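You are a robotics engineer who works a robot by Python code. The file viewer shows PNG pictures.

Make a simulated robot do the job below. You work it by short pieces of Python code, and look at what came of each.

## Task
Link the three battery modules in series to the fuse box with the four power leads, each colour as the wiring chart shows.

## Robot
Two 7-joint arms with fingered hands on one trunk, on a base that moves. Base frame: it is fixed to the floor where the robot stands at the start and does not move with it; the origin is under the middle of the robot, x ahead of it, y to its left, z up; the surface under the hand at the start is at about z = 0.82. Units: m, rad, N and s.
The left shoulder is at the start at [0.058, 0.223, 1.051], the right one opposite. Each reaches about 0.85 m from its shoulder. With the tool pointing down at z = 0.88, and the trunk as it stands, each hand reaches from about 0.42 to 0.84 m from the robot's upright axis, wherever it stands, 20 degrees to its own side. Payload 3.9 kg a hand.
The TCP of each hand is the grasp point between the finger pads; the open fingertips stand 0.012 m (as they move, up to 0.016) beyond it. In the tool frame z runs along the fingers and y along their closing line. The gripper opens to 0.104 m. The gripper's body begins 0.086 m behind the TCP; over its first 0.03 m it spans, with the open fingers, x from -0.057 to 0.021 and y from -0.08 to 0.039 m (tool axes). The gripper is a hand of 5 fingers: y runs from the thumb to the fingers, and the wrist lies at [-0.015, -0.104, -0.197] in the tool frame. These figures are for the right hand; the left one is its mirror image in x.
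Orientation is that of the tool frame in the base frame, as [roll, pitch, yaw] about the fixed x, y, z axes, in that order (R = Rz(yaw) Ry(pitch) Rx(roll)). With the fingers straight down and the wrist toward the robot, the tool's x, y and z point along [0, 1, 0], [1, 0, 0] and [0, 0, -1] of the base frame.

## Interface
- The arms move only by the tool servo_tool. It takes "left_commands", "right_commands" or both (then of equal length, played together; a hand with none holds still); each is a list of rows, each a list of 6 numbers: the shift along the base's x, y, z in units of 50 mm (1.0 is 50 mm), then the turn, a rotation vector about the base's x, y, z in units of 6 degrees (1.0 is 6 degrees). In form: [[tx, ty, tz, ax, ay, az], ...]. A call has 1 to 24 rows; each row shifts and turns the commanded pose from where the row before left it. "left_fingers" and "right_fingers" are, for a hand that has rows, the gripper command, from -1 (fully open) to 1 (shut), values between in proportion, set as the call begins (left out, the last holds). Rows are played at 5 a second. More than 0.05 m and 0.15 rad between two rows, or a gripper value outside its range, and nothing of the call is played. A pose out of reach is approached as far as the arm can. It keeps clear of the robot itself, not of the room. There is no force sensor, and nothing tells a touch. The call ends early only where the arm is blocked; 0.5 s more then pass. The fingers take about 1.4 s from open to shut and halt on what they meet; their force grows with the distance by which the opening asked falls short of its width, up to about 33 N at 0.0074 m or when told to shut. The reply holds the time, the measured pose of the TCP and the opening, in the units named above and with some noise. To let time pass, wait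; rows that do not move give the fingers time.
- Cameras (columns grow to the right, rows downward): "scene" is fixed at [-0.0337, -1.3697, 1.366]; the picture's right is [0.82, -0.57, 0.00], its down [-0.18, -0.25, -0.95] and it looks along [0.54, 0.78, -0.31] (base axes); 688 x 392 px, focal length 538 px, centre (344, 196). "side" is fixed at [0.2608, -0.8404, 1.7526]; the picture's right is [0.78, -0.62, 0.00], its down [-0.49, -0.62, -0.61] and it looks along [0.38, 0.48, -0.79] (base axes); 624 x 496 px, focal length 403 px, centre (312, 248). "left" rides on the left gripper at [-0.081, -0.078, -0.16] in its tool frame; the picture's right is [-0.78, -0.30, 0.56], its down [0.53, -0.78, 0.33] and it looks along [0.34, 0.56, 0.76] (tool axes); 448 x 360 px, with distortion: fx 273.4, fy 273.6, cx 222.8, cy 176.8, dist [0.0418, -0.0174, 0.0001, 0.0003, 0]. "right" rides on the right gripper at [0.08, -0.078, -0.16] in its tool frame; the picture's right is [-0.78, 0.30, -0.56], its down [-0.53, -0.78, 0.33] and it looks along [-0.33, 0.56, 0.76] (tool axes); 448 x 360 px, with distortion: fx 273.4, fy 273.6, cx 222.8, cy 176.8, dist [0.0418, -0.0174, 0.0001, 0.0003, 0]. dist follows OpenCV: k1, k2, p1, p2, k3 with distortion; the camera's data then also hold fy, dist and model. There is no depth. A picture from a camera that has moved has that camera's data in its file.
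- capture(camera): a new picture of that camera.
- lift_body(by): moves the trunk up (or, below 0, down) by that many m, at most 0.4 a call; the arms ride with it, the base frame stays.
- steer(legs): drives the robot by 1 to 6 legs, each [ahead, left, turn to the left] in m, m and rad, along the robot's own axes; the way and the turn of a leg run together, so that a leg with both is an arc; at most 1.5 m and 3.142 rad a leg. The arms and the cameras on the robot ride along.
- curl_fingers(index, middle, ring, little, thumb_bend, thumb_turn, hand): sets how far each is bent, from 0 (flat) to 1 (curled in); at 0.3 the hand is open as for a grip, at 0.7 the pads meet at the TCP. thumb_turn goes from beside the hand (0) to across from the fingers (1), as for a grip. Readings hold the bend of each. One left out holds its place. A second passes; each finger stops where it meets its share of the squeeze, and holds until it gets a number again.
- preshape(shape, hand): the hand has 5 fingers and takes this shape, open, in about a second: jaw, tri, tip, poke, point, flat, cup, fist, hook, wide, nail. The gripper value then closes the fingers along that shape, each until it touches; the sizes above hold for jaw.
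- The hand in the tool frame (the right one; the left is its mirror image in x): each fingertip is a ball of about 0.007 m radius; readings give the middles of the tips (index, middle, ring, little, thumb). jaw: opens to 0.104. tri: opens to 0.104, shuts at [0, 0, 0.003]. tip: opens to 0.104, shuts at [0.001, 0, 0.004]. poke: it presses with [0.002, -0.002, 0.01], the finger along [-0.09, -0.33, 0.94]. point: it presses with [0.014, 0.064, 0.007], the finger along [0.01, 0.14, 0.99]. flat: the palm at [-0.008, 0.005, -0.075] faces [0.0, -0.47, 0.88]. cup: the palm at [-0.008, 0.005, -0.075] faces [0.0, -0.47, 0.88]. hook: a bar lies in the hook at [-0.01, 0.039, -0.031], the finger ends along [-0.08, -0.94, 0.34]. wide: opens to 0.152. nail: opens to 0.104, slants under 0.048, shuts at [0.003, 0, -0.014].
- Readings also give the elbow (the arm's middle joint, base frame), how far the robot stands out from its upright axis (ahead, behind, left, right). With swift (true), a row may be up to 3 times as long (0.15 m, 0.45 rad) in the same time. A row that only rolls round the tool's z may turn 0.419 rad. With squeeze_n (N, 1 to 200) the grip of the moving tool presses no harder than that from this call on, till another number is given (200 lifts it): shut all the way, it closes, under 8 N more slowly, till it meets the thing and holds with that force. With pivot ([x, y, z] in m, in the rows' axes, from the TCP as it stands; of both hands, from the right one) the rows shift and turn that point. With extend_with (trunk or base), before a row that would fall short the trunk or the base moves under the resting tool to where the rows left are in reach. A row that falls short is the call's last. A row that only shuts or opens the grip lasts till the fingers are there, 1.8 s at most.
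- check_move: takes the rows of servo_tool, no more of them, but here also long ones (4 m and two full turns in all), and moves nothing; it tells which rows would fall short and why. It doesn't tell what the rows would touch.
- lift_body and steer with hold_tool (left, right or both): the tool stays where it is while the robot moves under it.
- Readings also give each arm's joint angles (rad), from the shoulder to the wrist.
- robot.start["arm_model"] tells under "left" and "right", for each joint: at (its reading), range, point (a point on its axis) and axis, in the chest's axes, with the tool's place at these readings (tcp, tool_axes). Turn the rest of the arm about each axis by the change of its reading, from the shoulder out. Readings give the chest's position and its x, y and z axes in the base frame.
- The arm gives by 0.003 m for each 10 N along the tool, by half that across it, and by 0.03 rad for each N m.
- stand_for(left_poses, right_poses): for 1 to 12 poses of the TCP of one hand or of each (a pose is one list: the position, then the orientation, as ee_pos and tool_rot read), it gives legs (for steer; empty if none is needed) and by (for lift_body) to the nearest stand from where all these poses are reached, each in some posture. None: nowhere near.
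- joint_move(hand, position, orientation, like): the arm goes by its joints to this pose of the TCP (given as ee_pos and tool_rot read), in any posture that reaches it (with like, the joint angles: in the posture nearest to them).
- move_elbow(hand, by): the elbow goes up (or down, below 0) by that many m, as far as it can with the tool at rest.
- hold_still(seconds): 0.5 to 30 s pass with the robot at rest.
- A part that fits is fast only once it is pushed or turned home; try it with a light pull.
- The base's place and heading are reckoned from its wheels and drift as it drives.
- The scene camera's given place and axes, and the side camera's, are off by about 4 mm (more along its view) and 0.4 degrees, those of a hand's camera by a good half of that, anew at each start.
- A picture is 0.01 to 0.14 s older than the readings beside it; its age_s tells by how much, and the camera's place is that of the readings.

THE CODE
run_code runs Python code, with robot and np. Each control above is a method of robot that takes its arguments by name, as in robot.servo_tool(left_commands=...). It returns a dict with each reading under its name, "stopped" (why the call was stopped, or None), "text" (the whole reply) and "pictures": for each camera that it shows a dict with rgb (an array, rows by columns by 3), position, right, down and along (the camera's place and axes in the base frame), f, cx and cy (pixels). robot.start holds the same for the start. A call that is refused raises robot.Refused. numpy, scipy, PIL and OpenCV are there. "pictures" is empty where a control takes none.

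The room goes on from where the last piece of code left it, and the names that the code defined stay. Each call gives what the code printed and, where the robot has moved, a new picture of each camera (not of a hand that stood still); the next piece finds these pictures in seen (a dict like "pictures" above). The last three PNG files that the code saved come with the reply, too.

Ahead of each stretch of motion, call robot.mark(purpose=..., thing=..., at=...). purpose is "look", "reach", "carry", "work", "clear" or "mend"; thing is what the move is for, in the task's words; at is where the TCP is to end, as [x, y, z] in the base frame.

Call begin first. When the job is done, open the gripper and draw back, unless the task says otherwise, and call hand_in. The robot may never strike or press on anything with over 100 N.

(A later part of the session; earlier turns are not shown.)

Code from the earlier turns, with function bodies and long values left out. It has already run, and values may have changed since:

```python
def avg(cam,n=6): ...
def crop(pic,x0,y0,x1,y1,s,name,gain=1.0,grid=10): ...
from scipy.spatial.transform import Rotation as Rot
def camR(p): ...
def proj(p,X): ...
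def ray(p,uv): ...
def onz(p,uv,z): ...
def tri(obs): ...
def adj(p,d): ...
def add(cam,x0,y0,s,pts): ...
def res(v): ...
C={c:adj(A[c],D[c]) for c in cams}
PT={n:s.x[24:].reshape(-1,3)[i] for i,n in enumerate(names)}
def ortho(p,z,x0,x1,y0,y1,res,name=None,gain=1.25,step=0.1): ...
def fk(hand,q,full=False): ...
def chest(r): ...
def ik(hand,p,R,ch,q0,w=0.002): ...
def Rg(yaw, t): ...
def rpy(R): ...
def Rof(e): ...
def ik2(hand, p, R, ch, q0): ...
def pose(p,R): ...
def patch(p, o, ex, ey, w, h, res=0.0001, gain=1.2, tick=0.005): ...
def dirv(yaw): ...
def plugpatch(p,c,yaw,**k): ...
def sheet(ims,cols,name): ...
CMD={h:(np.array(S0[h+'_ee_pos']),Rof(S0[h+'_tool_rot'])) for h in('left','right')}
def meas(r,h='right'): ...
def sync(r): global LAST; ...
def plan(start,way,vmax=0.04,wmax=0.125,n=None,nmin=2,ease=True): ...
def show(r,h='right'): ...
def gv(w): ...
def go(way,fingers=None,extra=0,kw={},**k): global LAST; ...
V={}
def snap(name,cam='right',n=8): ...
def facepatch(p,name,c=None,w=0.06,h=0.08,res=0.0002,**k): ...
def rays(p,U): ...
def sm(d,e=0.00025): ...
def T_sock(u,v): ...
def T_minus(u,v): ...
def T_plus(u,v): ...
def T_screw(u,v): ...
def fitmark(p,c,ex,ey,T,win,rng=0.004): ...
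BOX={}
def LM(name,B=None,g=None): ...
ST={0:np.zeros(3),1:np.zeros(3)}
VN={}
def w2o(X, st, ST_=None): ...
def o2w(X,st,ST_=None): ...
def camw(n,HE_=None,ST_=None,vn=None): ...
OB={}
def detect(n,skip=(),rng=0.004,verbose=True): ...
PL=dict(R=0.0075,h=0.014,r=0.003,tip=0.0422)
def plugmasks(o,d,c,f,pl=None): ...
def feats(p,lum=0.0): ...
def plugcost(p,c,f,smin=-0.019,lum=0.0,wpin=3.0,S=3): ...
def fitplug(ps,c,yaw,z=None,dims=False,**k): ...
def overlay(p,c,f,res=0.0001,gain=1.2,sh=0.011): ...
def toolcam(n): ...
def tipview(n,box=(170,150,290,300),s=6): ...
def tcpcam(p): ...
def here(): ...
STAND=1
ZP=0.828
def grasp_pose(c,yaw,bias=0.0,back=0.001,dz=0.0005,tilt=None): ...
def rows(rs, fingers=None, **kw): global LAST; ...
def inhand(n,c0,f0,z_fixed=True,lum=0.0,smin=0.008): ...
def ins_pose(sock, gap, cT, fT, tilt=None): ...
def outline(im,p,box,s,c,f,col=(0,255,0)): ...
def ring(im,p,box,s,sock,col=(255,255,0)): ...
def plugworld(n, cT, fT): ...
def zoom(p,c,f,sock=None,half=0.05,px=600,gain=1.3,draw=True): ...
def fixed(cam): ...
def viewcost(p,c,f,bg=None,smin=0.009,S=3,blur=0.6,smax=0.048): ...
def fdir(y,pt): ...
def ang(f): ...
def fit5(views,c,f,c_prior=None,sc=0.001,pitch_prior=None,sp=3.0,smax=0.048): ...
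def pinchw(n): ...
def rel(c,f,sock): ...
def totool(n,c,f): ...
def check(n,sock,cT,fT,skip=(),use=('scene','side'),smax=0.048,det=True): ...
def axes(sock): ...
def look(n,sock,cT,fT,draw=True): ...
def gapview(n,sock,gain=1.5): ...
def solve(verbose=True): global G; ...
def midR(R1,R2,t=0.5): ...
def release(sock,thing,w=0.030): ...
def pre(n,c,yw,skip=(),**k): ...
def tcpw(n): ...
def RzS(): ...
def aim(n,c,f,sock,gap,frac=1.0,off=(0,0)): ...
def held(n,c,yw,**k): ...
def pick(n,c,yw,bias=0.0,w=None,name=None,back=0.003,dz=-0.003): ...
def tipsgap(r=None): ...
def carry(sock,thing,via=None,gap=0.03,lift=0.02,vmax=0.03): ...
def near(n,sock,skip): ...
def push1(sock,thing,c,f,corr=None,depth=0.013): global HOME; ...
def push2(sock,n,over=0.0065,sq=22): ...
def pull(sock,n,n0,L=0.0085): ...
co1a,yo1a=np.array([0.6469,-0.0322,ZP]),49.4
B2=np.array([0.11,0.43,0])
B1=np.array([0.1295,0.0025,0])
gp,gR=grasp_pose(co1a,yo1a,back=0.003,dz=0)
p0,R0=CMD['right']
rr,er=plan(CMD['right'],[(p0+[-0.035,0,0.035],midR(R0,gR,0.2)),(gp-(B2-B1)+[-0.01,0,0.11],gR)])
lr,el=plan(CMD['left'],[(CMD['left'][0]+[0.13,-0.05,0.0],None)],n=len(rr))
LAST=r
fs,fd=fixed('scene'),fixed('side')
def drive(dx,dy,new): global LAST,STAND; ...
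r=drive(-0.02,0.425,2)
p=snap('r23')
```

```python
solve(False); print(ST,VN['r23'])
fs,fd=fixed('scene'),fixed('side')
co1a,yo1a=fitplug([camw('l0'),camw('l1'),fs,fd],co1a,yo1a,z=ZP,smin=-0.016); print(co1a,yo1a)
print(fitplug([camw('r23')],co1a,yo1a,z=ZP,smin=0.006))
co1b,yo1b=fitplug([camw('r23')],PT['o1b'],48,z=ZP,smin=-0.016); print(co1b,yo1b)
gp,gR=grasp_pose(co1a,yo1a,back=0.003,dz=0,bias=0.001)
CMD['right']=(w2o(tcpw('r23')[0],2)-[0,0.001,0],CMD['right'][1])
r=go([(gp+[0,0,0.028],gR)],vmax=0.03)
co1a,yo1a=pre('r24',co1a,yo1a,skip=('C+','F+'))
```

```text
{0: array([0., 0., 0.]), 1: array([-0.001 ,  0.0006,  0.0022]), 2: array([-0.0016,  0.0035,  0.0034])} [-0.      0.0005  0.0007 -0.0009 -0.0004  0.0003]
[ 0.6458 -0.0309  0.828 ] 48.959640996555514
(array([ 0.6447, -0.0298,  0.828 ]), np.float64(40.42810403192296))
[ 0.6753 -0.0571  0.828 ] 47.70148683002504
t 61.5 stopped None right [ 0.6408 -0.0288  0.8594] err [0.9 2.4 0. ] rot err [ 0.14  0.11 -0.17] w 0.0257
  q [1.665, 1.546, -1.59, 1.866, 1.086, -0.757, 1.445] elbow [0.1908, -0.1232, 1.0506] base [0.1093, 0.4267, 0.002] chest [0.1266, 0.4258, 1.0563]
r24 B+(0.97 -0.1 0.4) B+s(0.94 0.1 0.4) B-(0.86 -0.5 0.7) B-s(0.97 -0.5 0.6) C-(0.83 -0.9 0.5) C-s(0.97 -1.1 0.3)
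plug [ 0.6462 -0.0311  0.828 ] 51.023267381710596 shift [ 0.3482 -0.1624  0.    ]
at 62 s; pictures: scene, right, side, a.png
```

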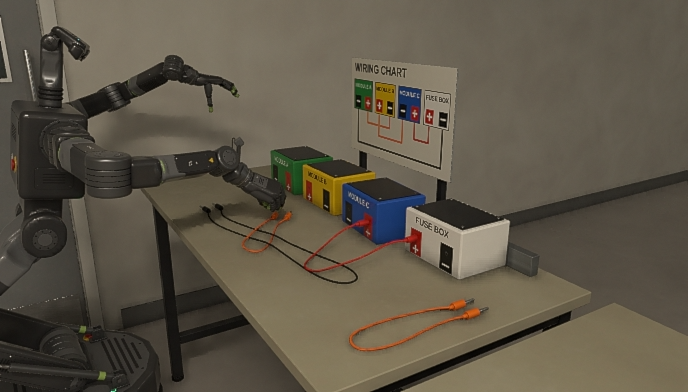

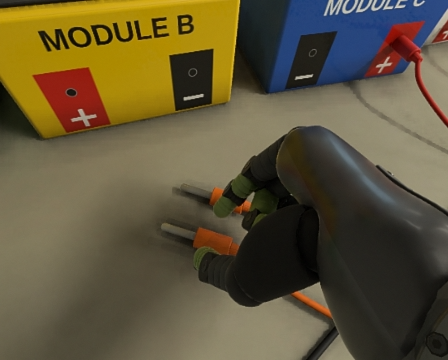

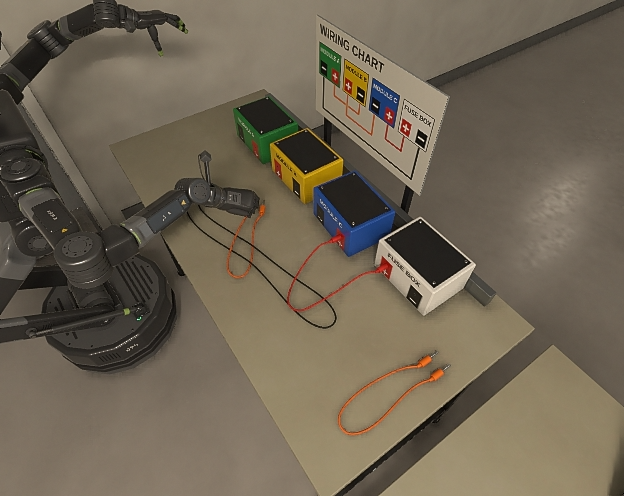

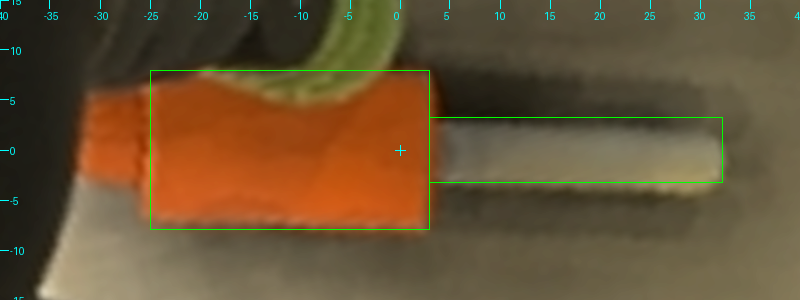

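```python
yo1a=49.3
pick('r24',co1a,yo1a,name='r25',bias=0.0005,dz=-0.0025)
def held(n,c,yw,skip=(),**k):
    detect(n,skip=skip)
    if OB[n]: solve(False)
    c2,f2=fit5([(camw(n),None,0.008)],np.r_[c[:2],ZP],dirv(yw),sc=0.003,pitch_prior=0,sp=0.05)
    p=camw(n); d=c2-p['position']; c2=p['position']+d*(ZP-p['position'][2])/d[2]; f2=dirv(ang(f2)[0])
    cT,fT=totool(n,c2,f2); print('held',c2,ang(f2),cT,fT,'tcp',tcpw(n)[0],'tips',tipsgap())
    sheet([overlay(toolcam(n),cT,fT,gain=1.4)],1,'a.png'); return cT,fT
cT,fT=held('r25',co1a,yo1a,skip=('C+','F+'))
```

```text
t 62.8 stopped None right [ 0.6425 -0.0304  0.8327] err [1.3 3.  3.8] rot err [ 0.12  0.   -0.59] w 0.0258
  q [1.607, 1.531, -1.62, 1.84, 1.025, -0.677, 1.492] elbow [0.1952, -0.1236, 1.0463] base [0.1093, 0.4266, 0.002] chest [0.1233, 0.4259, 1.0574]
[0.0001, 0.0187, 0.0039] [0.0012, -0.0199, 0.0024]
t 64.6 stopped None right [ 0.6429 -0.0294  0.8306] err [1.7 4.  1.7] rot err [ 0.18  0.08 -0.58] w 0.0122
  q [1.607, 1.529, -1.62, 1.838, 1.025, -0.677, 1.492] elbow [0.1973, -0.1249, 1.0474] base [0.1093, 0.4266, 0.002] chest [0.1235, 0.426, 1.0573]
[[0.0008, 0.0099, 0.0046], [-0.0086, -0.003, -0.0526], [-0.0249, -0.007, -0.0613], [-0.0353, -0.0088, -0.0669], [0.0023, -0.0141, 0.0029]]
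r25 B+(0.96 0.3 1.5) B+s(0.96 0.4 1.5) B-(0.83 0.2 1.6) B-s(0.98 0.3 1.4) C-(0.83 0.6 1.4) C-s(0.96 0.3 1.2)
held [ 0.6452 -0.03    0.828 ] (np.float64(48.41273298300707), np.float64(0.0)) [ 0.0011 -0.0011  0.0048] [0.8476 0.0064 0.5305] tcp [ 0.6438 -0.0333  0.8315] tips 0.02410684550081159
at 65 s; pictures: scene, right, side, a.png
```

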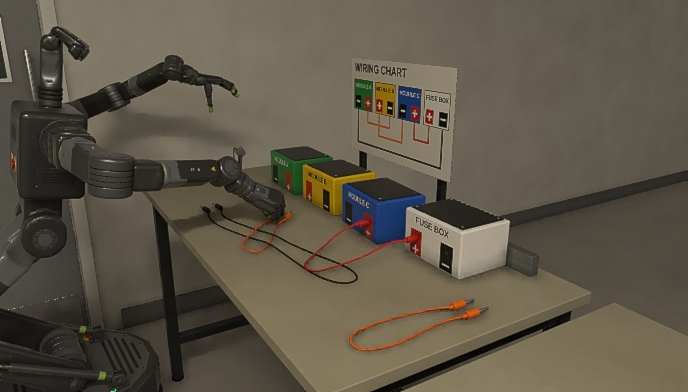

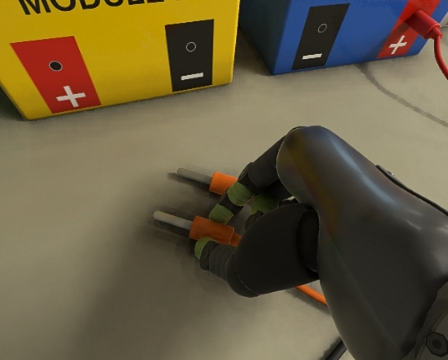

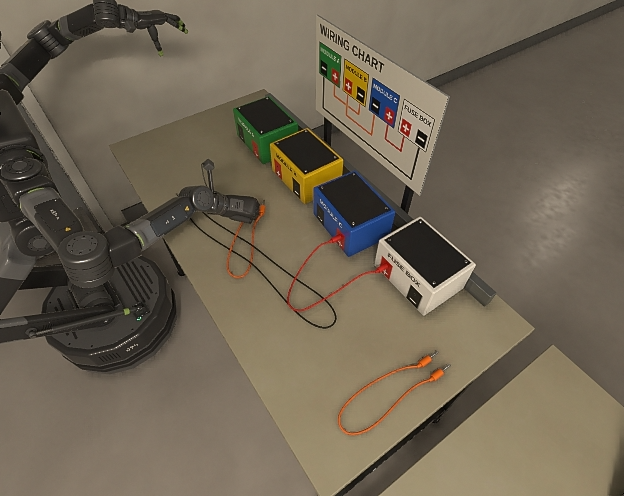

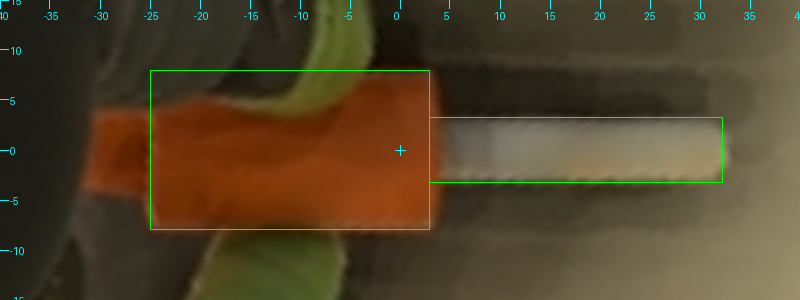

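```python
pp,pR=ins_pose('A+',0.03,cT,fT); p0,R0=CMD['right']
rr,_=plan(CMD['right'],[(p0+[0,0,0.025],R0),((p0+pp)/2+[0,0,0.03],midR(R0,pR)),(pp,pR),(pp+0.066*axes('A+')[0],pR)])
t=robot.check_move(right_commands=rr)['text']; print(t)
if t.startswith('every row'):
    if carry('A+','left orange lead, first plug to module A +',lift=0.015):
        c,f=check('r26','A+',cT,fT,skip=('C+','F+'))
```

```text
every row is in reach
right fingertips at the last pose, as now bent (base frame): [[0.793, 0.164, 0.871], [0.757, 0.181, 0.914], [0.739, 0.187, 0.912], [0.726, 0.189, 0.911], [0.796, 0.189, 0.872]]
t 65.6 stopped None right [ 0.6424 -0.0298  0.8542] err [1.2 3.6 0.3] rot err [ 0.    0.23 -0.13] w 0.0115
  q [1.637, 1.539, -1.576, 1.848, 1.093, -0.738, 1.429] elbow [0.1929, -0.1255, 1.0477] base [0.1093, 0.4266, 0.002] chest [0.1248, 0.4259, 1.0563]
tips 0.028151909349100994
t 68.8 stopped None right [0.7256 0.1818 0.8724] err [ 1.5  3.4 -0.4] rot err [ 0.1   0.24 -0.06] w 0.0114
  q [1.691, 0.583, -1.559, 1.634, 0.782, -1.936, 2.754] elbow [0.4444, 0.0398, 1.0399] base [0.1093, 0.4266, 0.002] chest [0.1272, 0.4267, 1.058]
[[0.0009, 0.0131, 0.0048], [-0.0082, -0.0018, -0.0575], [-0.0248, -0.0051, -0.066], [-0.0373, -0.0061, -0.0697], [0.0018, -0.0149, 0.0033]]
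r26 A+(0.97 0.7 -0.2) A+s(0.92 0.5 0.0) B+(0.95 1.9 -0.4) B+s(0.88 1.4 -0.3) B-(0.63 2.3 0.2) B-s(0.94 1.8 0.0) AFR(0.86 0.4 -0.8) BFL(0.85 0.2 -1.6)
carried over: tip: ahead -29.9 left 1.1 up 0.4 mm; yaw -0.0 pitch -0.4
fit: tip: ahead -30.6 left 4.0 up 2.7 mm; yaw 4.2 pitch 3.1
at 69 s; pictures: scene, right, side, a.png
```

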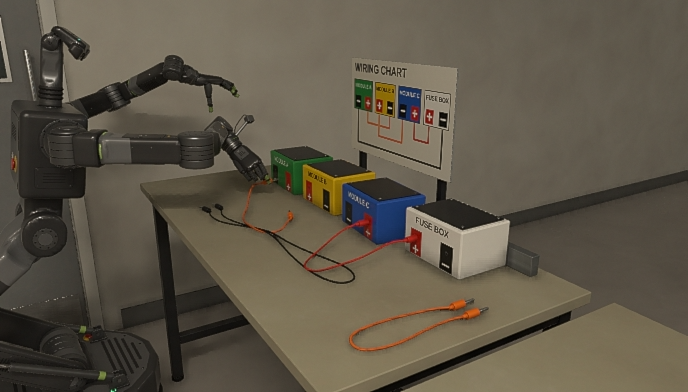

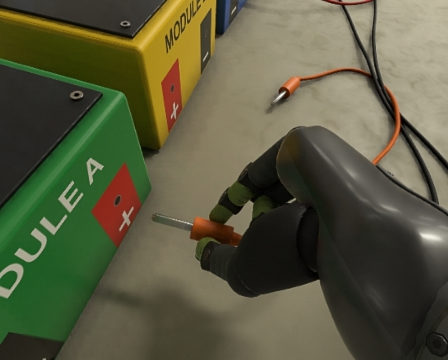

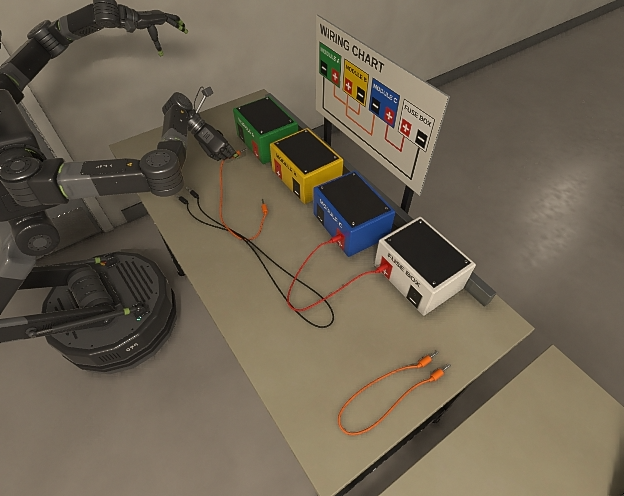

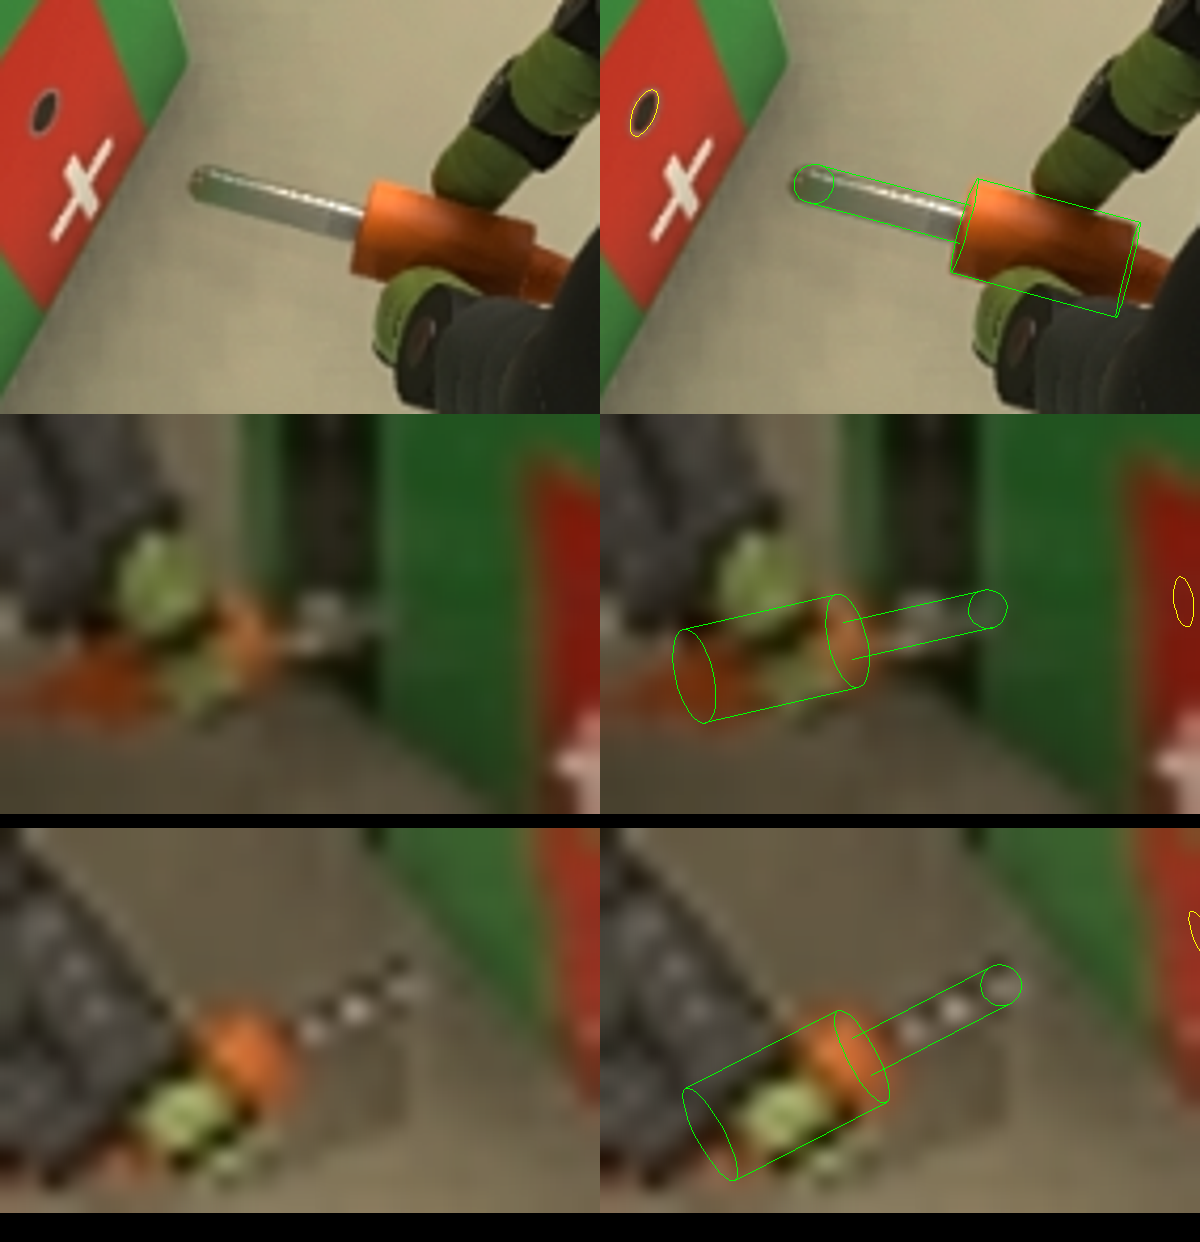

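```python
def along_ray(n,c,f,dz_c,dz_tip):
    o=camw(n)['position']; t=c+PL['tip']*f
    mv=lambda X,dz: X+(X-o)*dz/(X-o)[2]
    c2,t2=mv(c,dz_c),mv(t,dz_tip); f2=(t2-c2)/np.linalg.norm(t2-c2); return t2-PL['tip']*f2,f2
c,f=along_ray('r26',c,f,-0.0003,-0.0008); print(rel(c,f,'A+'))
cT,fT=totool('r26',c,f)
r=go([aim('r26',c,f,'A+',0.004,frac=0.8)],vmax=0.015); print(tipsgap())
c,f=near('r27','A+',('C+','F+','A+'))
```

```text
tip: ahead -30.3 left 3.7 up 1.9 mm; yaw 4.0 pitch 2.5
t 70.7 stopped None right [0.7515 0.1767 0.873 ] err [1.3 1.7 0.4] rot err [ 0.01 -0.06 -0.18] w 0.0107
  q [1.695, 0.51, -1.548, 1.456, 0.787, -1.918, 2.698] elbow [0.4586, 0.0601, 1.0397] base [0.1093, 0.4266, 0.002] chest [0.1274, 0.4267, 1.058]
0.02805458964233838
r27 B+(0.88 -5.0 2.9) B+s(0.85 -5.6 4.4) AFR(0.83 0.9 1.5) BFL(0.76 0.8 1.8)
carried over: tip: ahead -4.1 left 0.1 up 0.4 mm; yaw 0.7 pitch 1.0
hand view fit: tip: ahead -4.4 left 0.2 up 0.2 mm; yaw 1.0 pitch 0.7
at 71 s; pictures: scene, right, side, a.png
```

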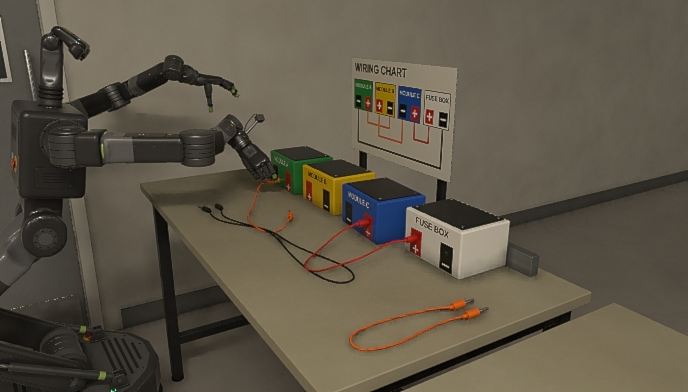

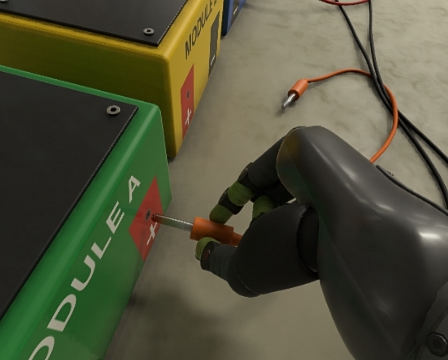

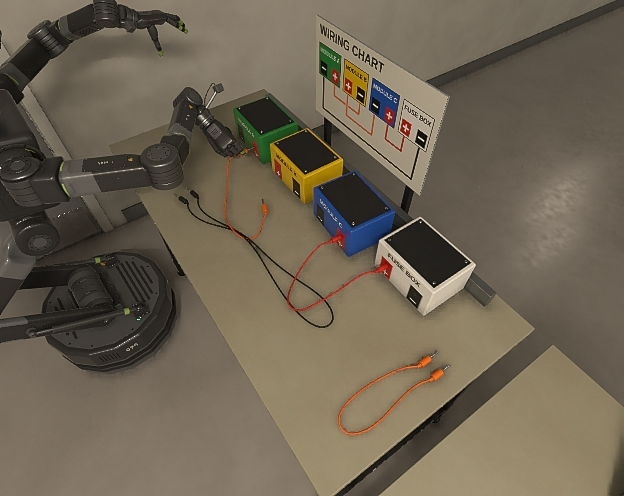

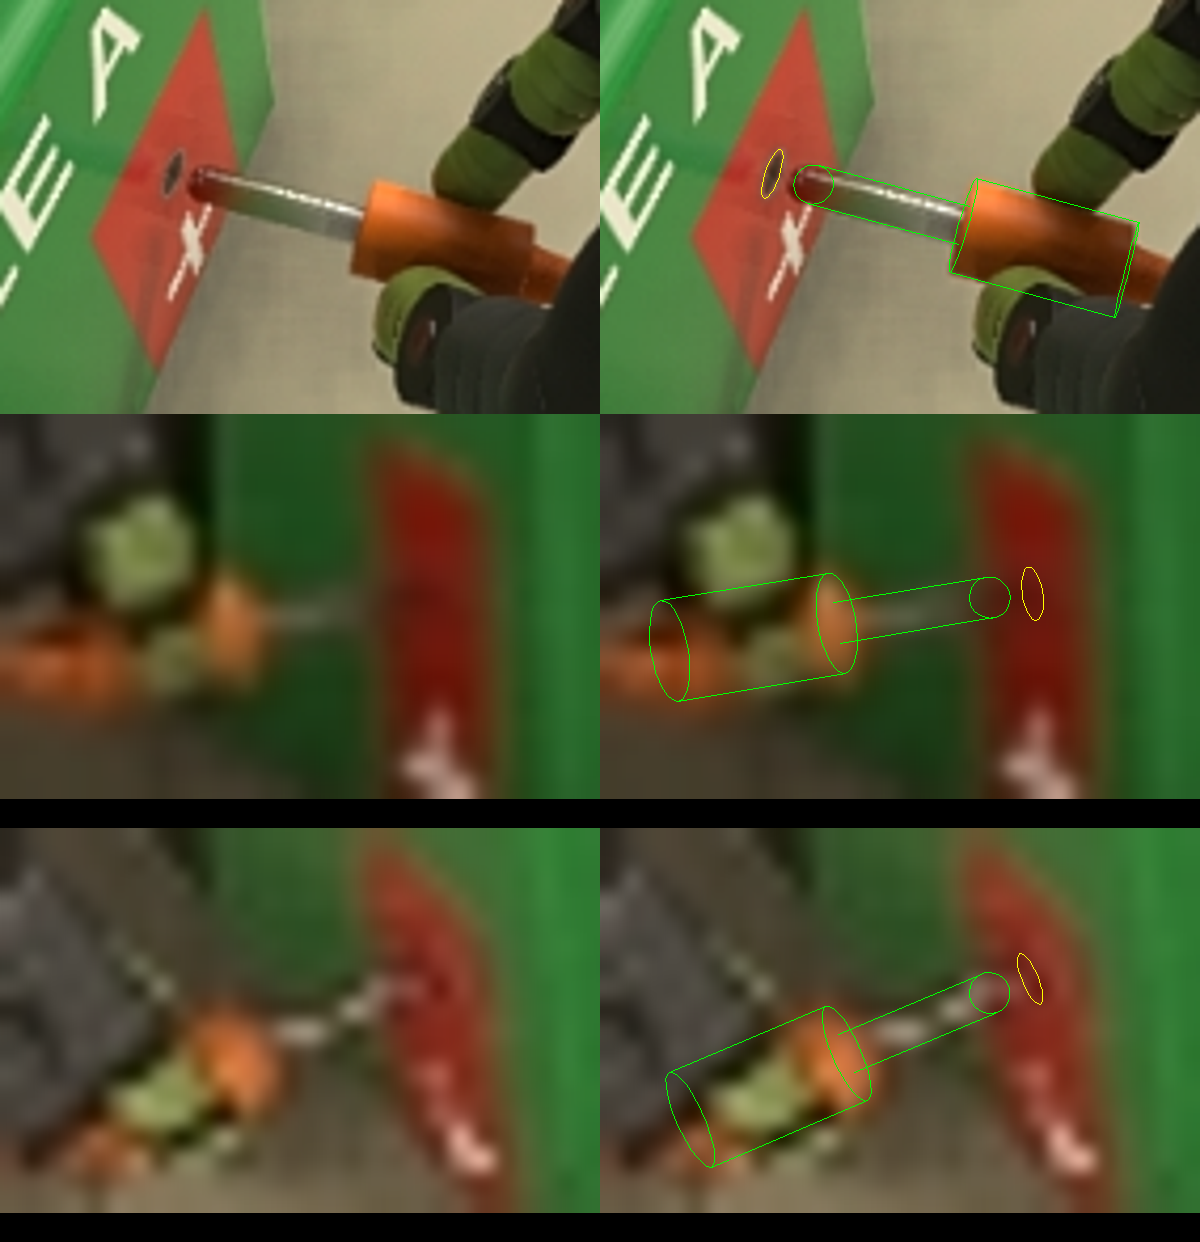

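```python
push1('A+','orange plug into module A +',c,f,corr=(0,0))
look('r28','A+',cT,fT)
```

```text
t 72.2 stopped None right [0.7673 0.1773 0.8736] err [0.  3.8 1. ] rot err [ 0.04  0.22 -0.13] w 0.0099
  q [1.696, 0.475, -1.546, 1.363, 0.777, -1.885, 2.651] elbow [0.4617, 0.0717, 1.0396] base [0.1092, 0.4266, 0.002] chest [0.1251, 0.4263, 1.0578]
[0.0009, 0.0131, 0.0048] [0.0013, -0.013, 0.0028]
if no slip: tip: ahead 12.3 left 1.1 up 1.6 mm; yaw 0.6 pitch 0.6
at 72 s; pictures: scene, right, side, a.png
```

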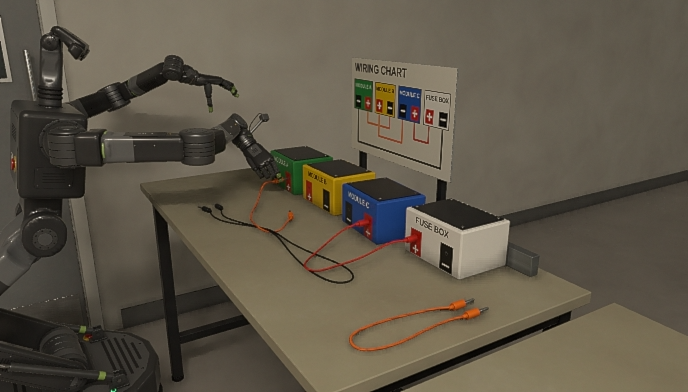

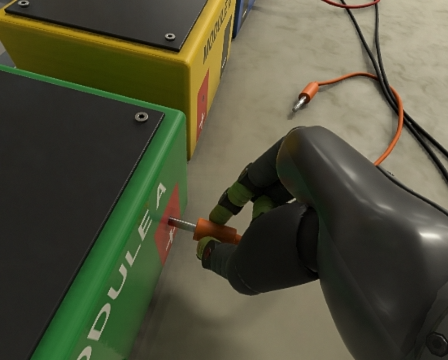

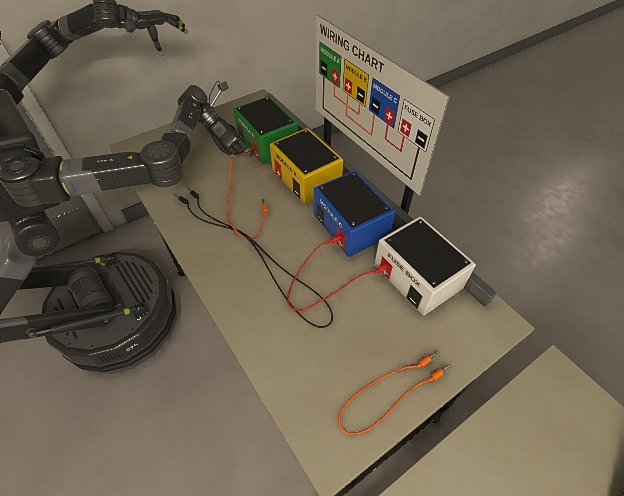

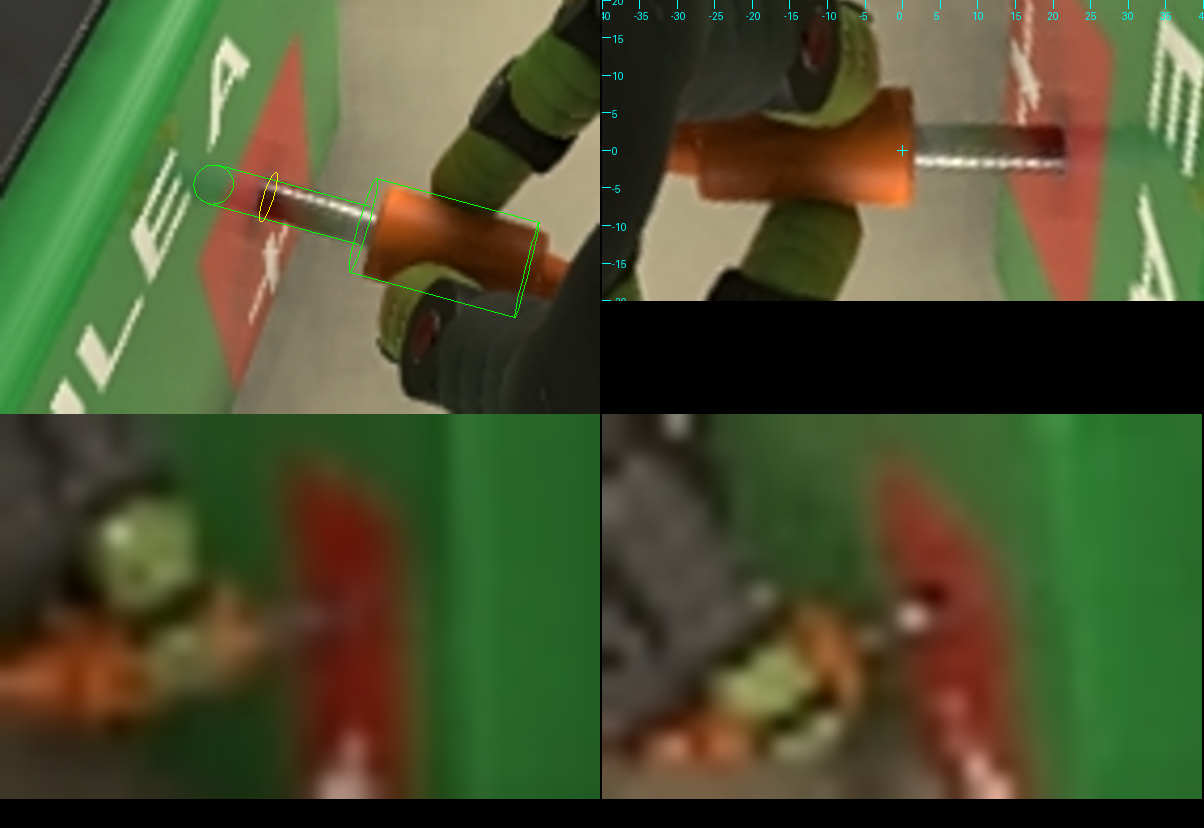

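```python
r=rows([[0,0,0]]*2,fingers=1.0,squeeze_n=24); print(tipsgap())
HOME=HOME+0.001*axes('A+')[0]
push2('A+','r29',over=0.0075,sq=24)
```

```text
t 73.0 stopped None right [0.7674 0.1774 0.8738] err [0.1 3.9 1.2] rot err [ 0.04  0.22 -0.13] w 0.0093
  q [1.696, 0.475, -1.546, 1.363, 0.777, -1.885, 2.651] elbow [0.4655, 0.0728, 1.042] base [0.1093, 0.4266, 0.002] chest [0.1251, 0.4263, 1.0578]
0.02353146829248018
t 74.9 stopped None right [0.7886 0.1736 0.8789] err [-3.3  2.2  6.3] rot err [-0.14  0.31 -0.41] w 0.0084
  q [1.716, 0.421, -1.567, 1.229, 0.784, -1.827, 2.601] elbow [0.4684, 0.0877, 1.0443] base [0.1093, 0.4267, 0.002] chest [0.1232, 0.4274, 1.0587]
[0.0011, 0.01, 0.003] [-0.0045, -0.0105, 0.0025]
at 75 s; pictures: scene, right, side, a.png
```

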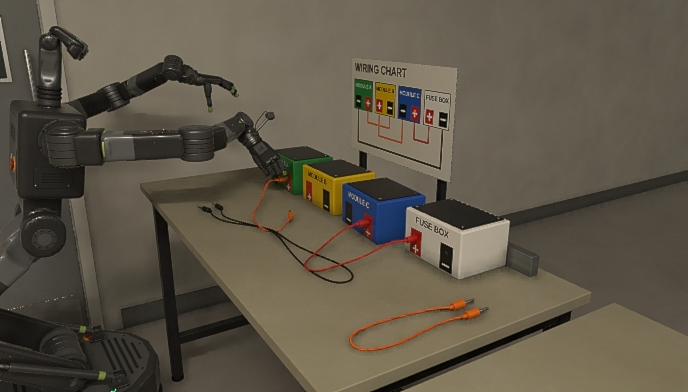

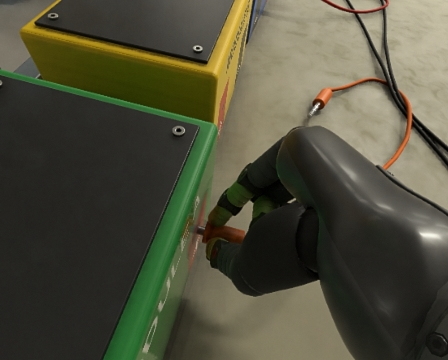

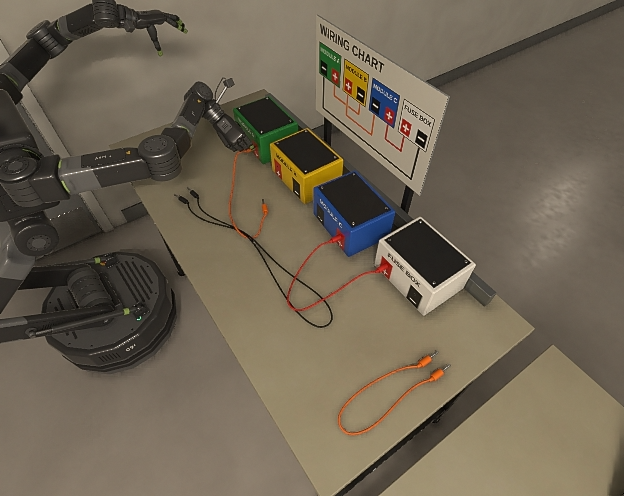

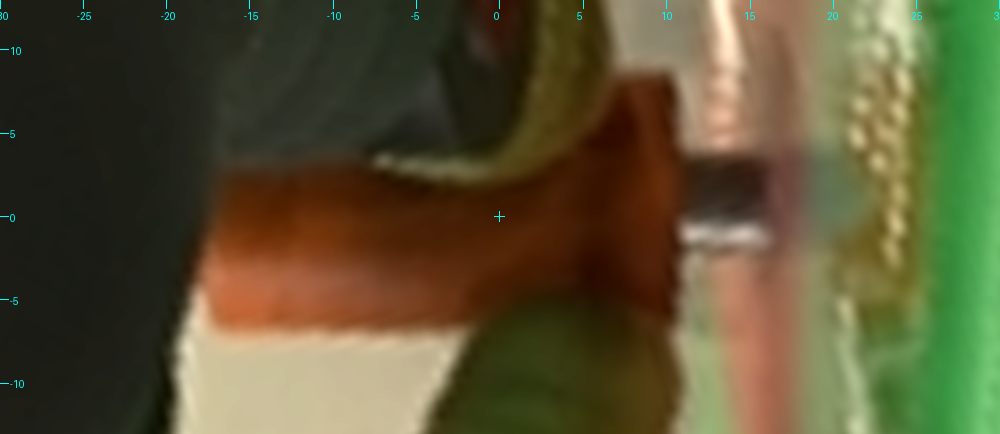

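```python
Fw,Lf,Up=axes('A+')
robot.mark(purpose='mend',thing='orange plug in module A +',at=list(map(float,CMD['right'][0]-0.012*Fw-0.0026*Up)))
r=rows([-0.004*Fw,-0.004*Fw-0.001*Up,-0.0045*Fw-0.0016*Up,0*Fw],fingers=gv(0.026))
p=snap('r30'); p['stand']=STAND; VN['r30']=np.zeros(6); detect('r30',skip=('A+','B+','B-','C+','C-','F+','F-')); solve(False)
def tipsrel(n,sock):
    tw,M=tcpw(n); yw=BOX[sock[0]][2]; Q=np.array([dirv(yw),dirv(yw+90),[0,0,1]])
    return [(Q@(tw+M@V[n]['read']['right_fingertips'][i]-LM(sock))*1e3).round(1) for i in(0,4)]
print(tipsrel('r30','A+'))
for n,s in(('r8','C+'),('r9','C+'),('r19','F+'),('r20','F+'),('r28','A+'),('r29','A+')): print(n,tipsrel(n,s))
fs,fd=fixed('scene'),fixed('side'); c=LM('A+')-0.019*dirv(BOX['A'][2]); f=dirv(BOX['A'][2])
gapview('r30','A+').save('a.png'); sheet([zoom(q,c-0.02*f,f,draw=False) for q in(fs,fd)],2,'b.png')
```

```text
t 76.2 stopped None right [0.7821 0.1753 0.8713] err [2.7 2.8 1.3] rot err [-0.11  0.19 -0.21] w 0.0274
  q [1.703, 0.447, -1.564, 1.295, 0.778, -1.843, 2.632] elbow [0.4646, 0.0803, 1.0417] base [0.1093, 0.4266, 0.002] chest [0.1278, 0.4262, 1.0567]
r30 AFR(0.81 2.1 -0.3) BFL(0.81 2.1 -1.0)
[array([-19.3, -20.1,  -1.7]), array([-18.5,  21.7,  -1.1])]
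r8 [array([-30.1, -11.9,   4.1]), array([-30. ,  13.9,   4.2])]
r9 [array([-12.6, -10.6,   4.3]), array([-14.6,  13.4,   3.8])]
r19 [array([-34.7, -13.3,   2.7]), array([-32.8,  12.7,   2.8])]
r20 [array([-15.3, -12.2,   1.7]), array([-15.8,  11.1,   3.5])]
r28 [array([-31.9, -13. ,   1.8]), array([-31.2,  13.1,   3.7])]
r29 [array([-11.7,  -8.6,   6.6]), array([-15.7,  12.2,   4.2])]
at 76 s; pictures: scene, right, side, a.png, b.png
```

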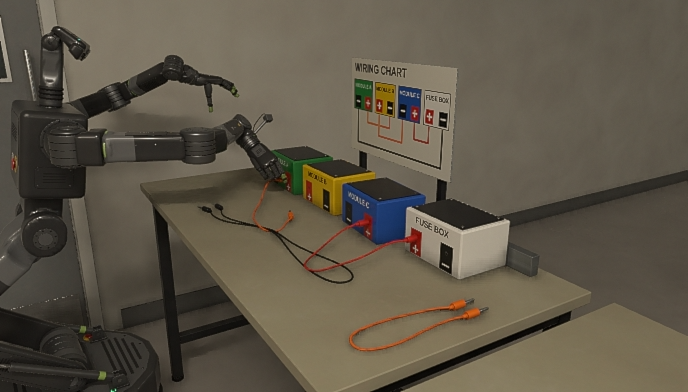

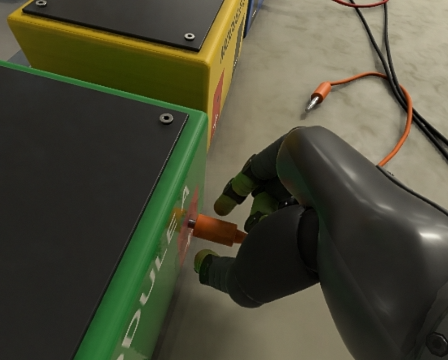

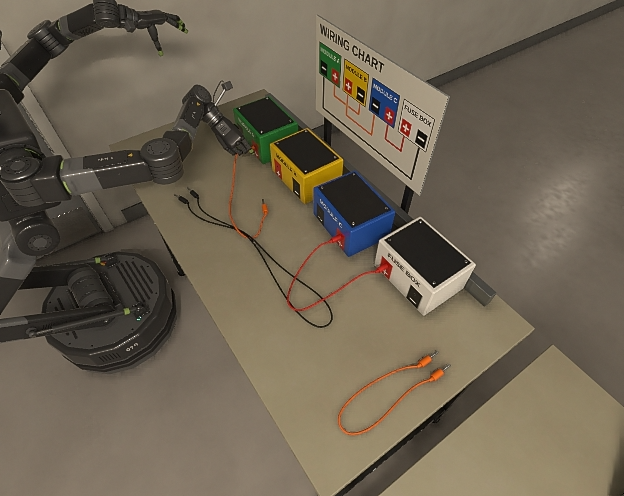

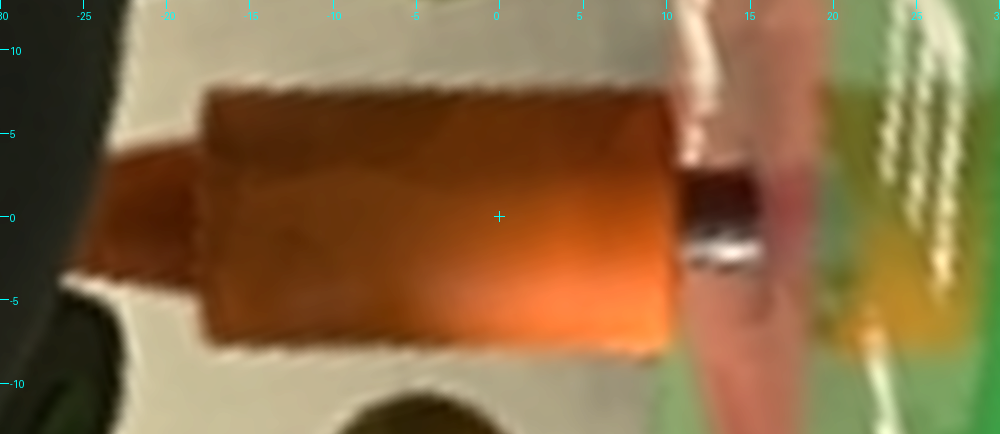

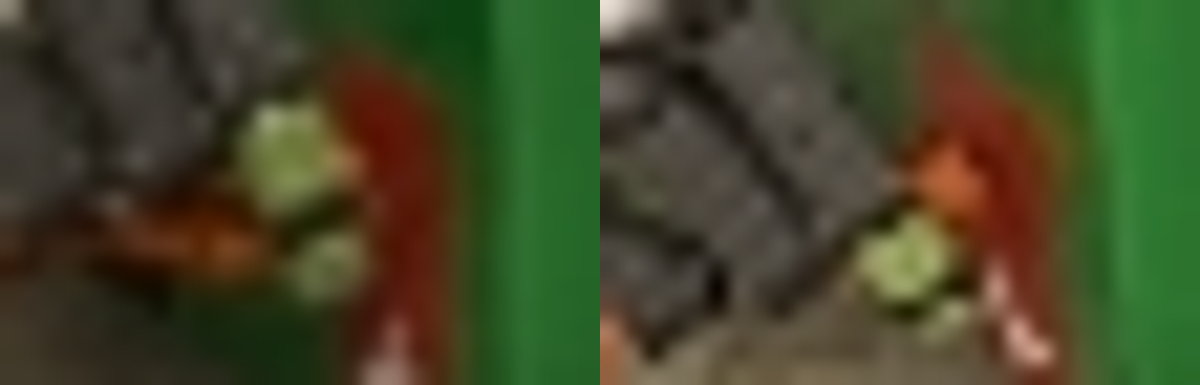

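```python
r=rows([-0.002*Fw]+[0*Fw]*5,fingers=1.0,squeeze_n=22); print(r['right_fingertips'][0],r['right_fingertips'][4])
robot.mark(purpose='work',thing='orange plug into module A +',at=list(map(float,CMD['right'][0]+0.01*Fw)))
r=rows([0.004*Fw]*3+[0.002*Fw,0.001*Fw,0*Fw]); print(r['right_fingertips'][0],r['right_fingertips'][4])
p=snap('r31'); p['stand']=STAND; VN['r31']=np.zeros(6); gapview('r31','A+').save('a.png'); print(tipsrel('r31','A+'))
```

```text
t 78.0 stopped None right [0.7789 0.1755 0.8705] err [1.5 2.9 0.5] rot err [-0.01  0.17 -0.21] w 0.0123
  q [1.702, 0.454, -1.562, 1.309, 0.778, -1.85, 2.639] elbow [0.4657, 0.0764, 1.0436] base [0.1093, 0.4266, 0.002] chest [0.1278, 0.4261, 1.0567]
[0.001, 0.0123, 0.0025] [0.0002, -0.0122, 0.0021]
t 79.4 stopped None right [0.7876 0.1754 0.8704] err [-4.8  4.   0.4] rot err [-0.06  0.59 -0.38] w 0.0122
  q [1.702, 0.422, -1.56, 1.23, 0.775, -1.826, 2.601] elbow [0.4703, 0.0883, 1.0417] base [0.1092, 0.4267, 0.002] chest [0.1254, 0.4265, 1.0576]
[0.001, 0.0123, 0.0025] [-0.0032, -0.0128, 0.0023]
[array([-12. , -12.1,   1. ]), array([-14.4,  13.1,  -1. ])]
at 79 s; pictures: scene, right, side, a.png
```

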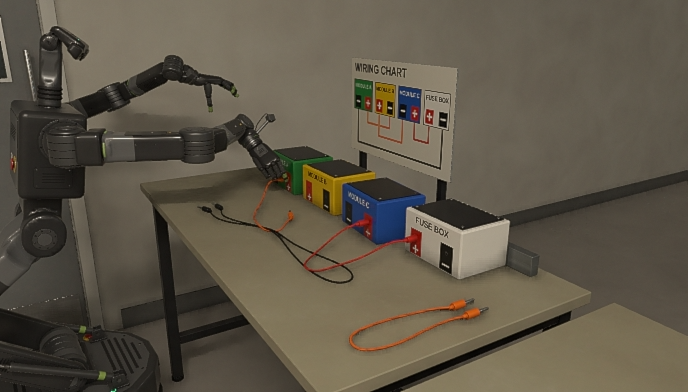

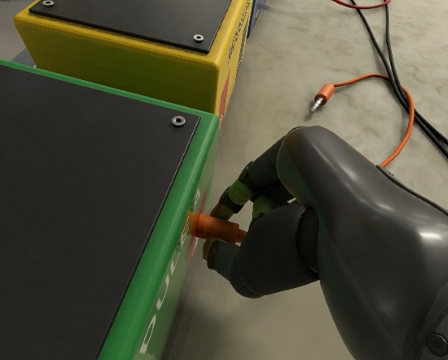

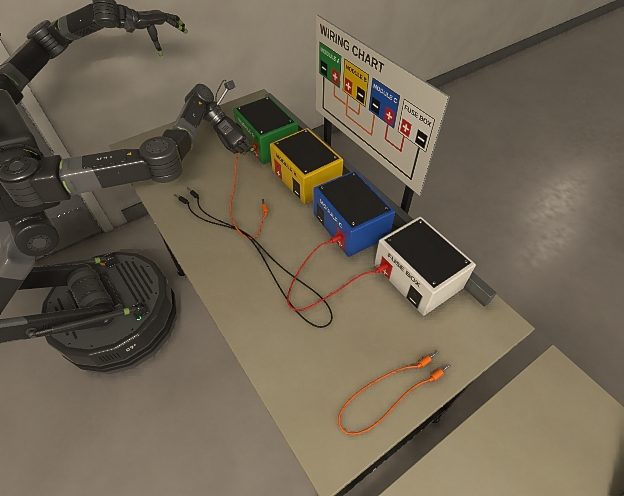

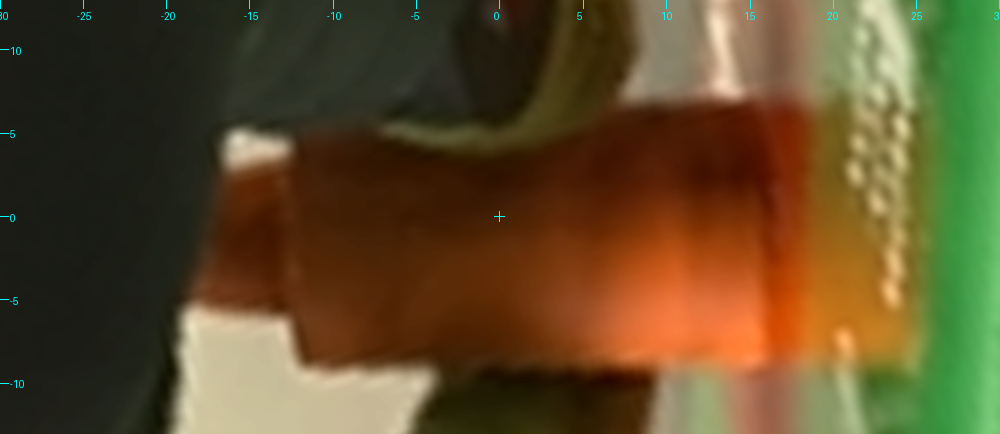

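```python
pull('A+','r32','r31',0.0105)
detect('r32',skip=('A+','B+','B-','C+','C-','F+','F-')); solve(False)
fs,fd=fixed('scene'),fixed('side')
c0=onz(fd,(265.5,208),ZP); print(c0)
co1b,yo1b=fitplug([camw('r32'),fs,fd],c0,55,z=ZP,smin=-0.016); print(co1b,yo1b)
sheet([overlay(q,co1b,yo1b) for q in(camw('r32'),fs,fd)],1,'b.png')
ortho(fd,0.823,0.35,0.9,-0.65,0.4,0.001,'c.png')
```

```text
t 80.7 stopped None right [0.7852 0.1753 0.8699] err [ 3.3  3.  -0.1] rot err [-0.08  0.07  0.05] w 0.0118
  q [1.696, 0.442, -1.555, 1.281, 0.768, -1.84, 2.623] elbow [0.4675, 0.0823, 1.0364] base [0.1095, 0.4266, 0.002] chest [0.1276, 0.4274, 1.0575]
[0.0003, 0.0131, 0.0045] [0.0011, -0.0125, 0.0031]
r32 AFR(0.85 0.8 -0.7) BFL(0.80 0.8 -1.4)
[ 0.6884 -0.0572  0.828 ]
[ 0.6829 -0.0621  0.828 ] 64.51964322725364
at 81 s; pictures: scene, right, side, a.png, b.png, c.png
```

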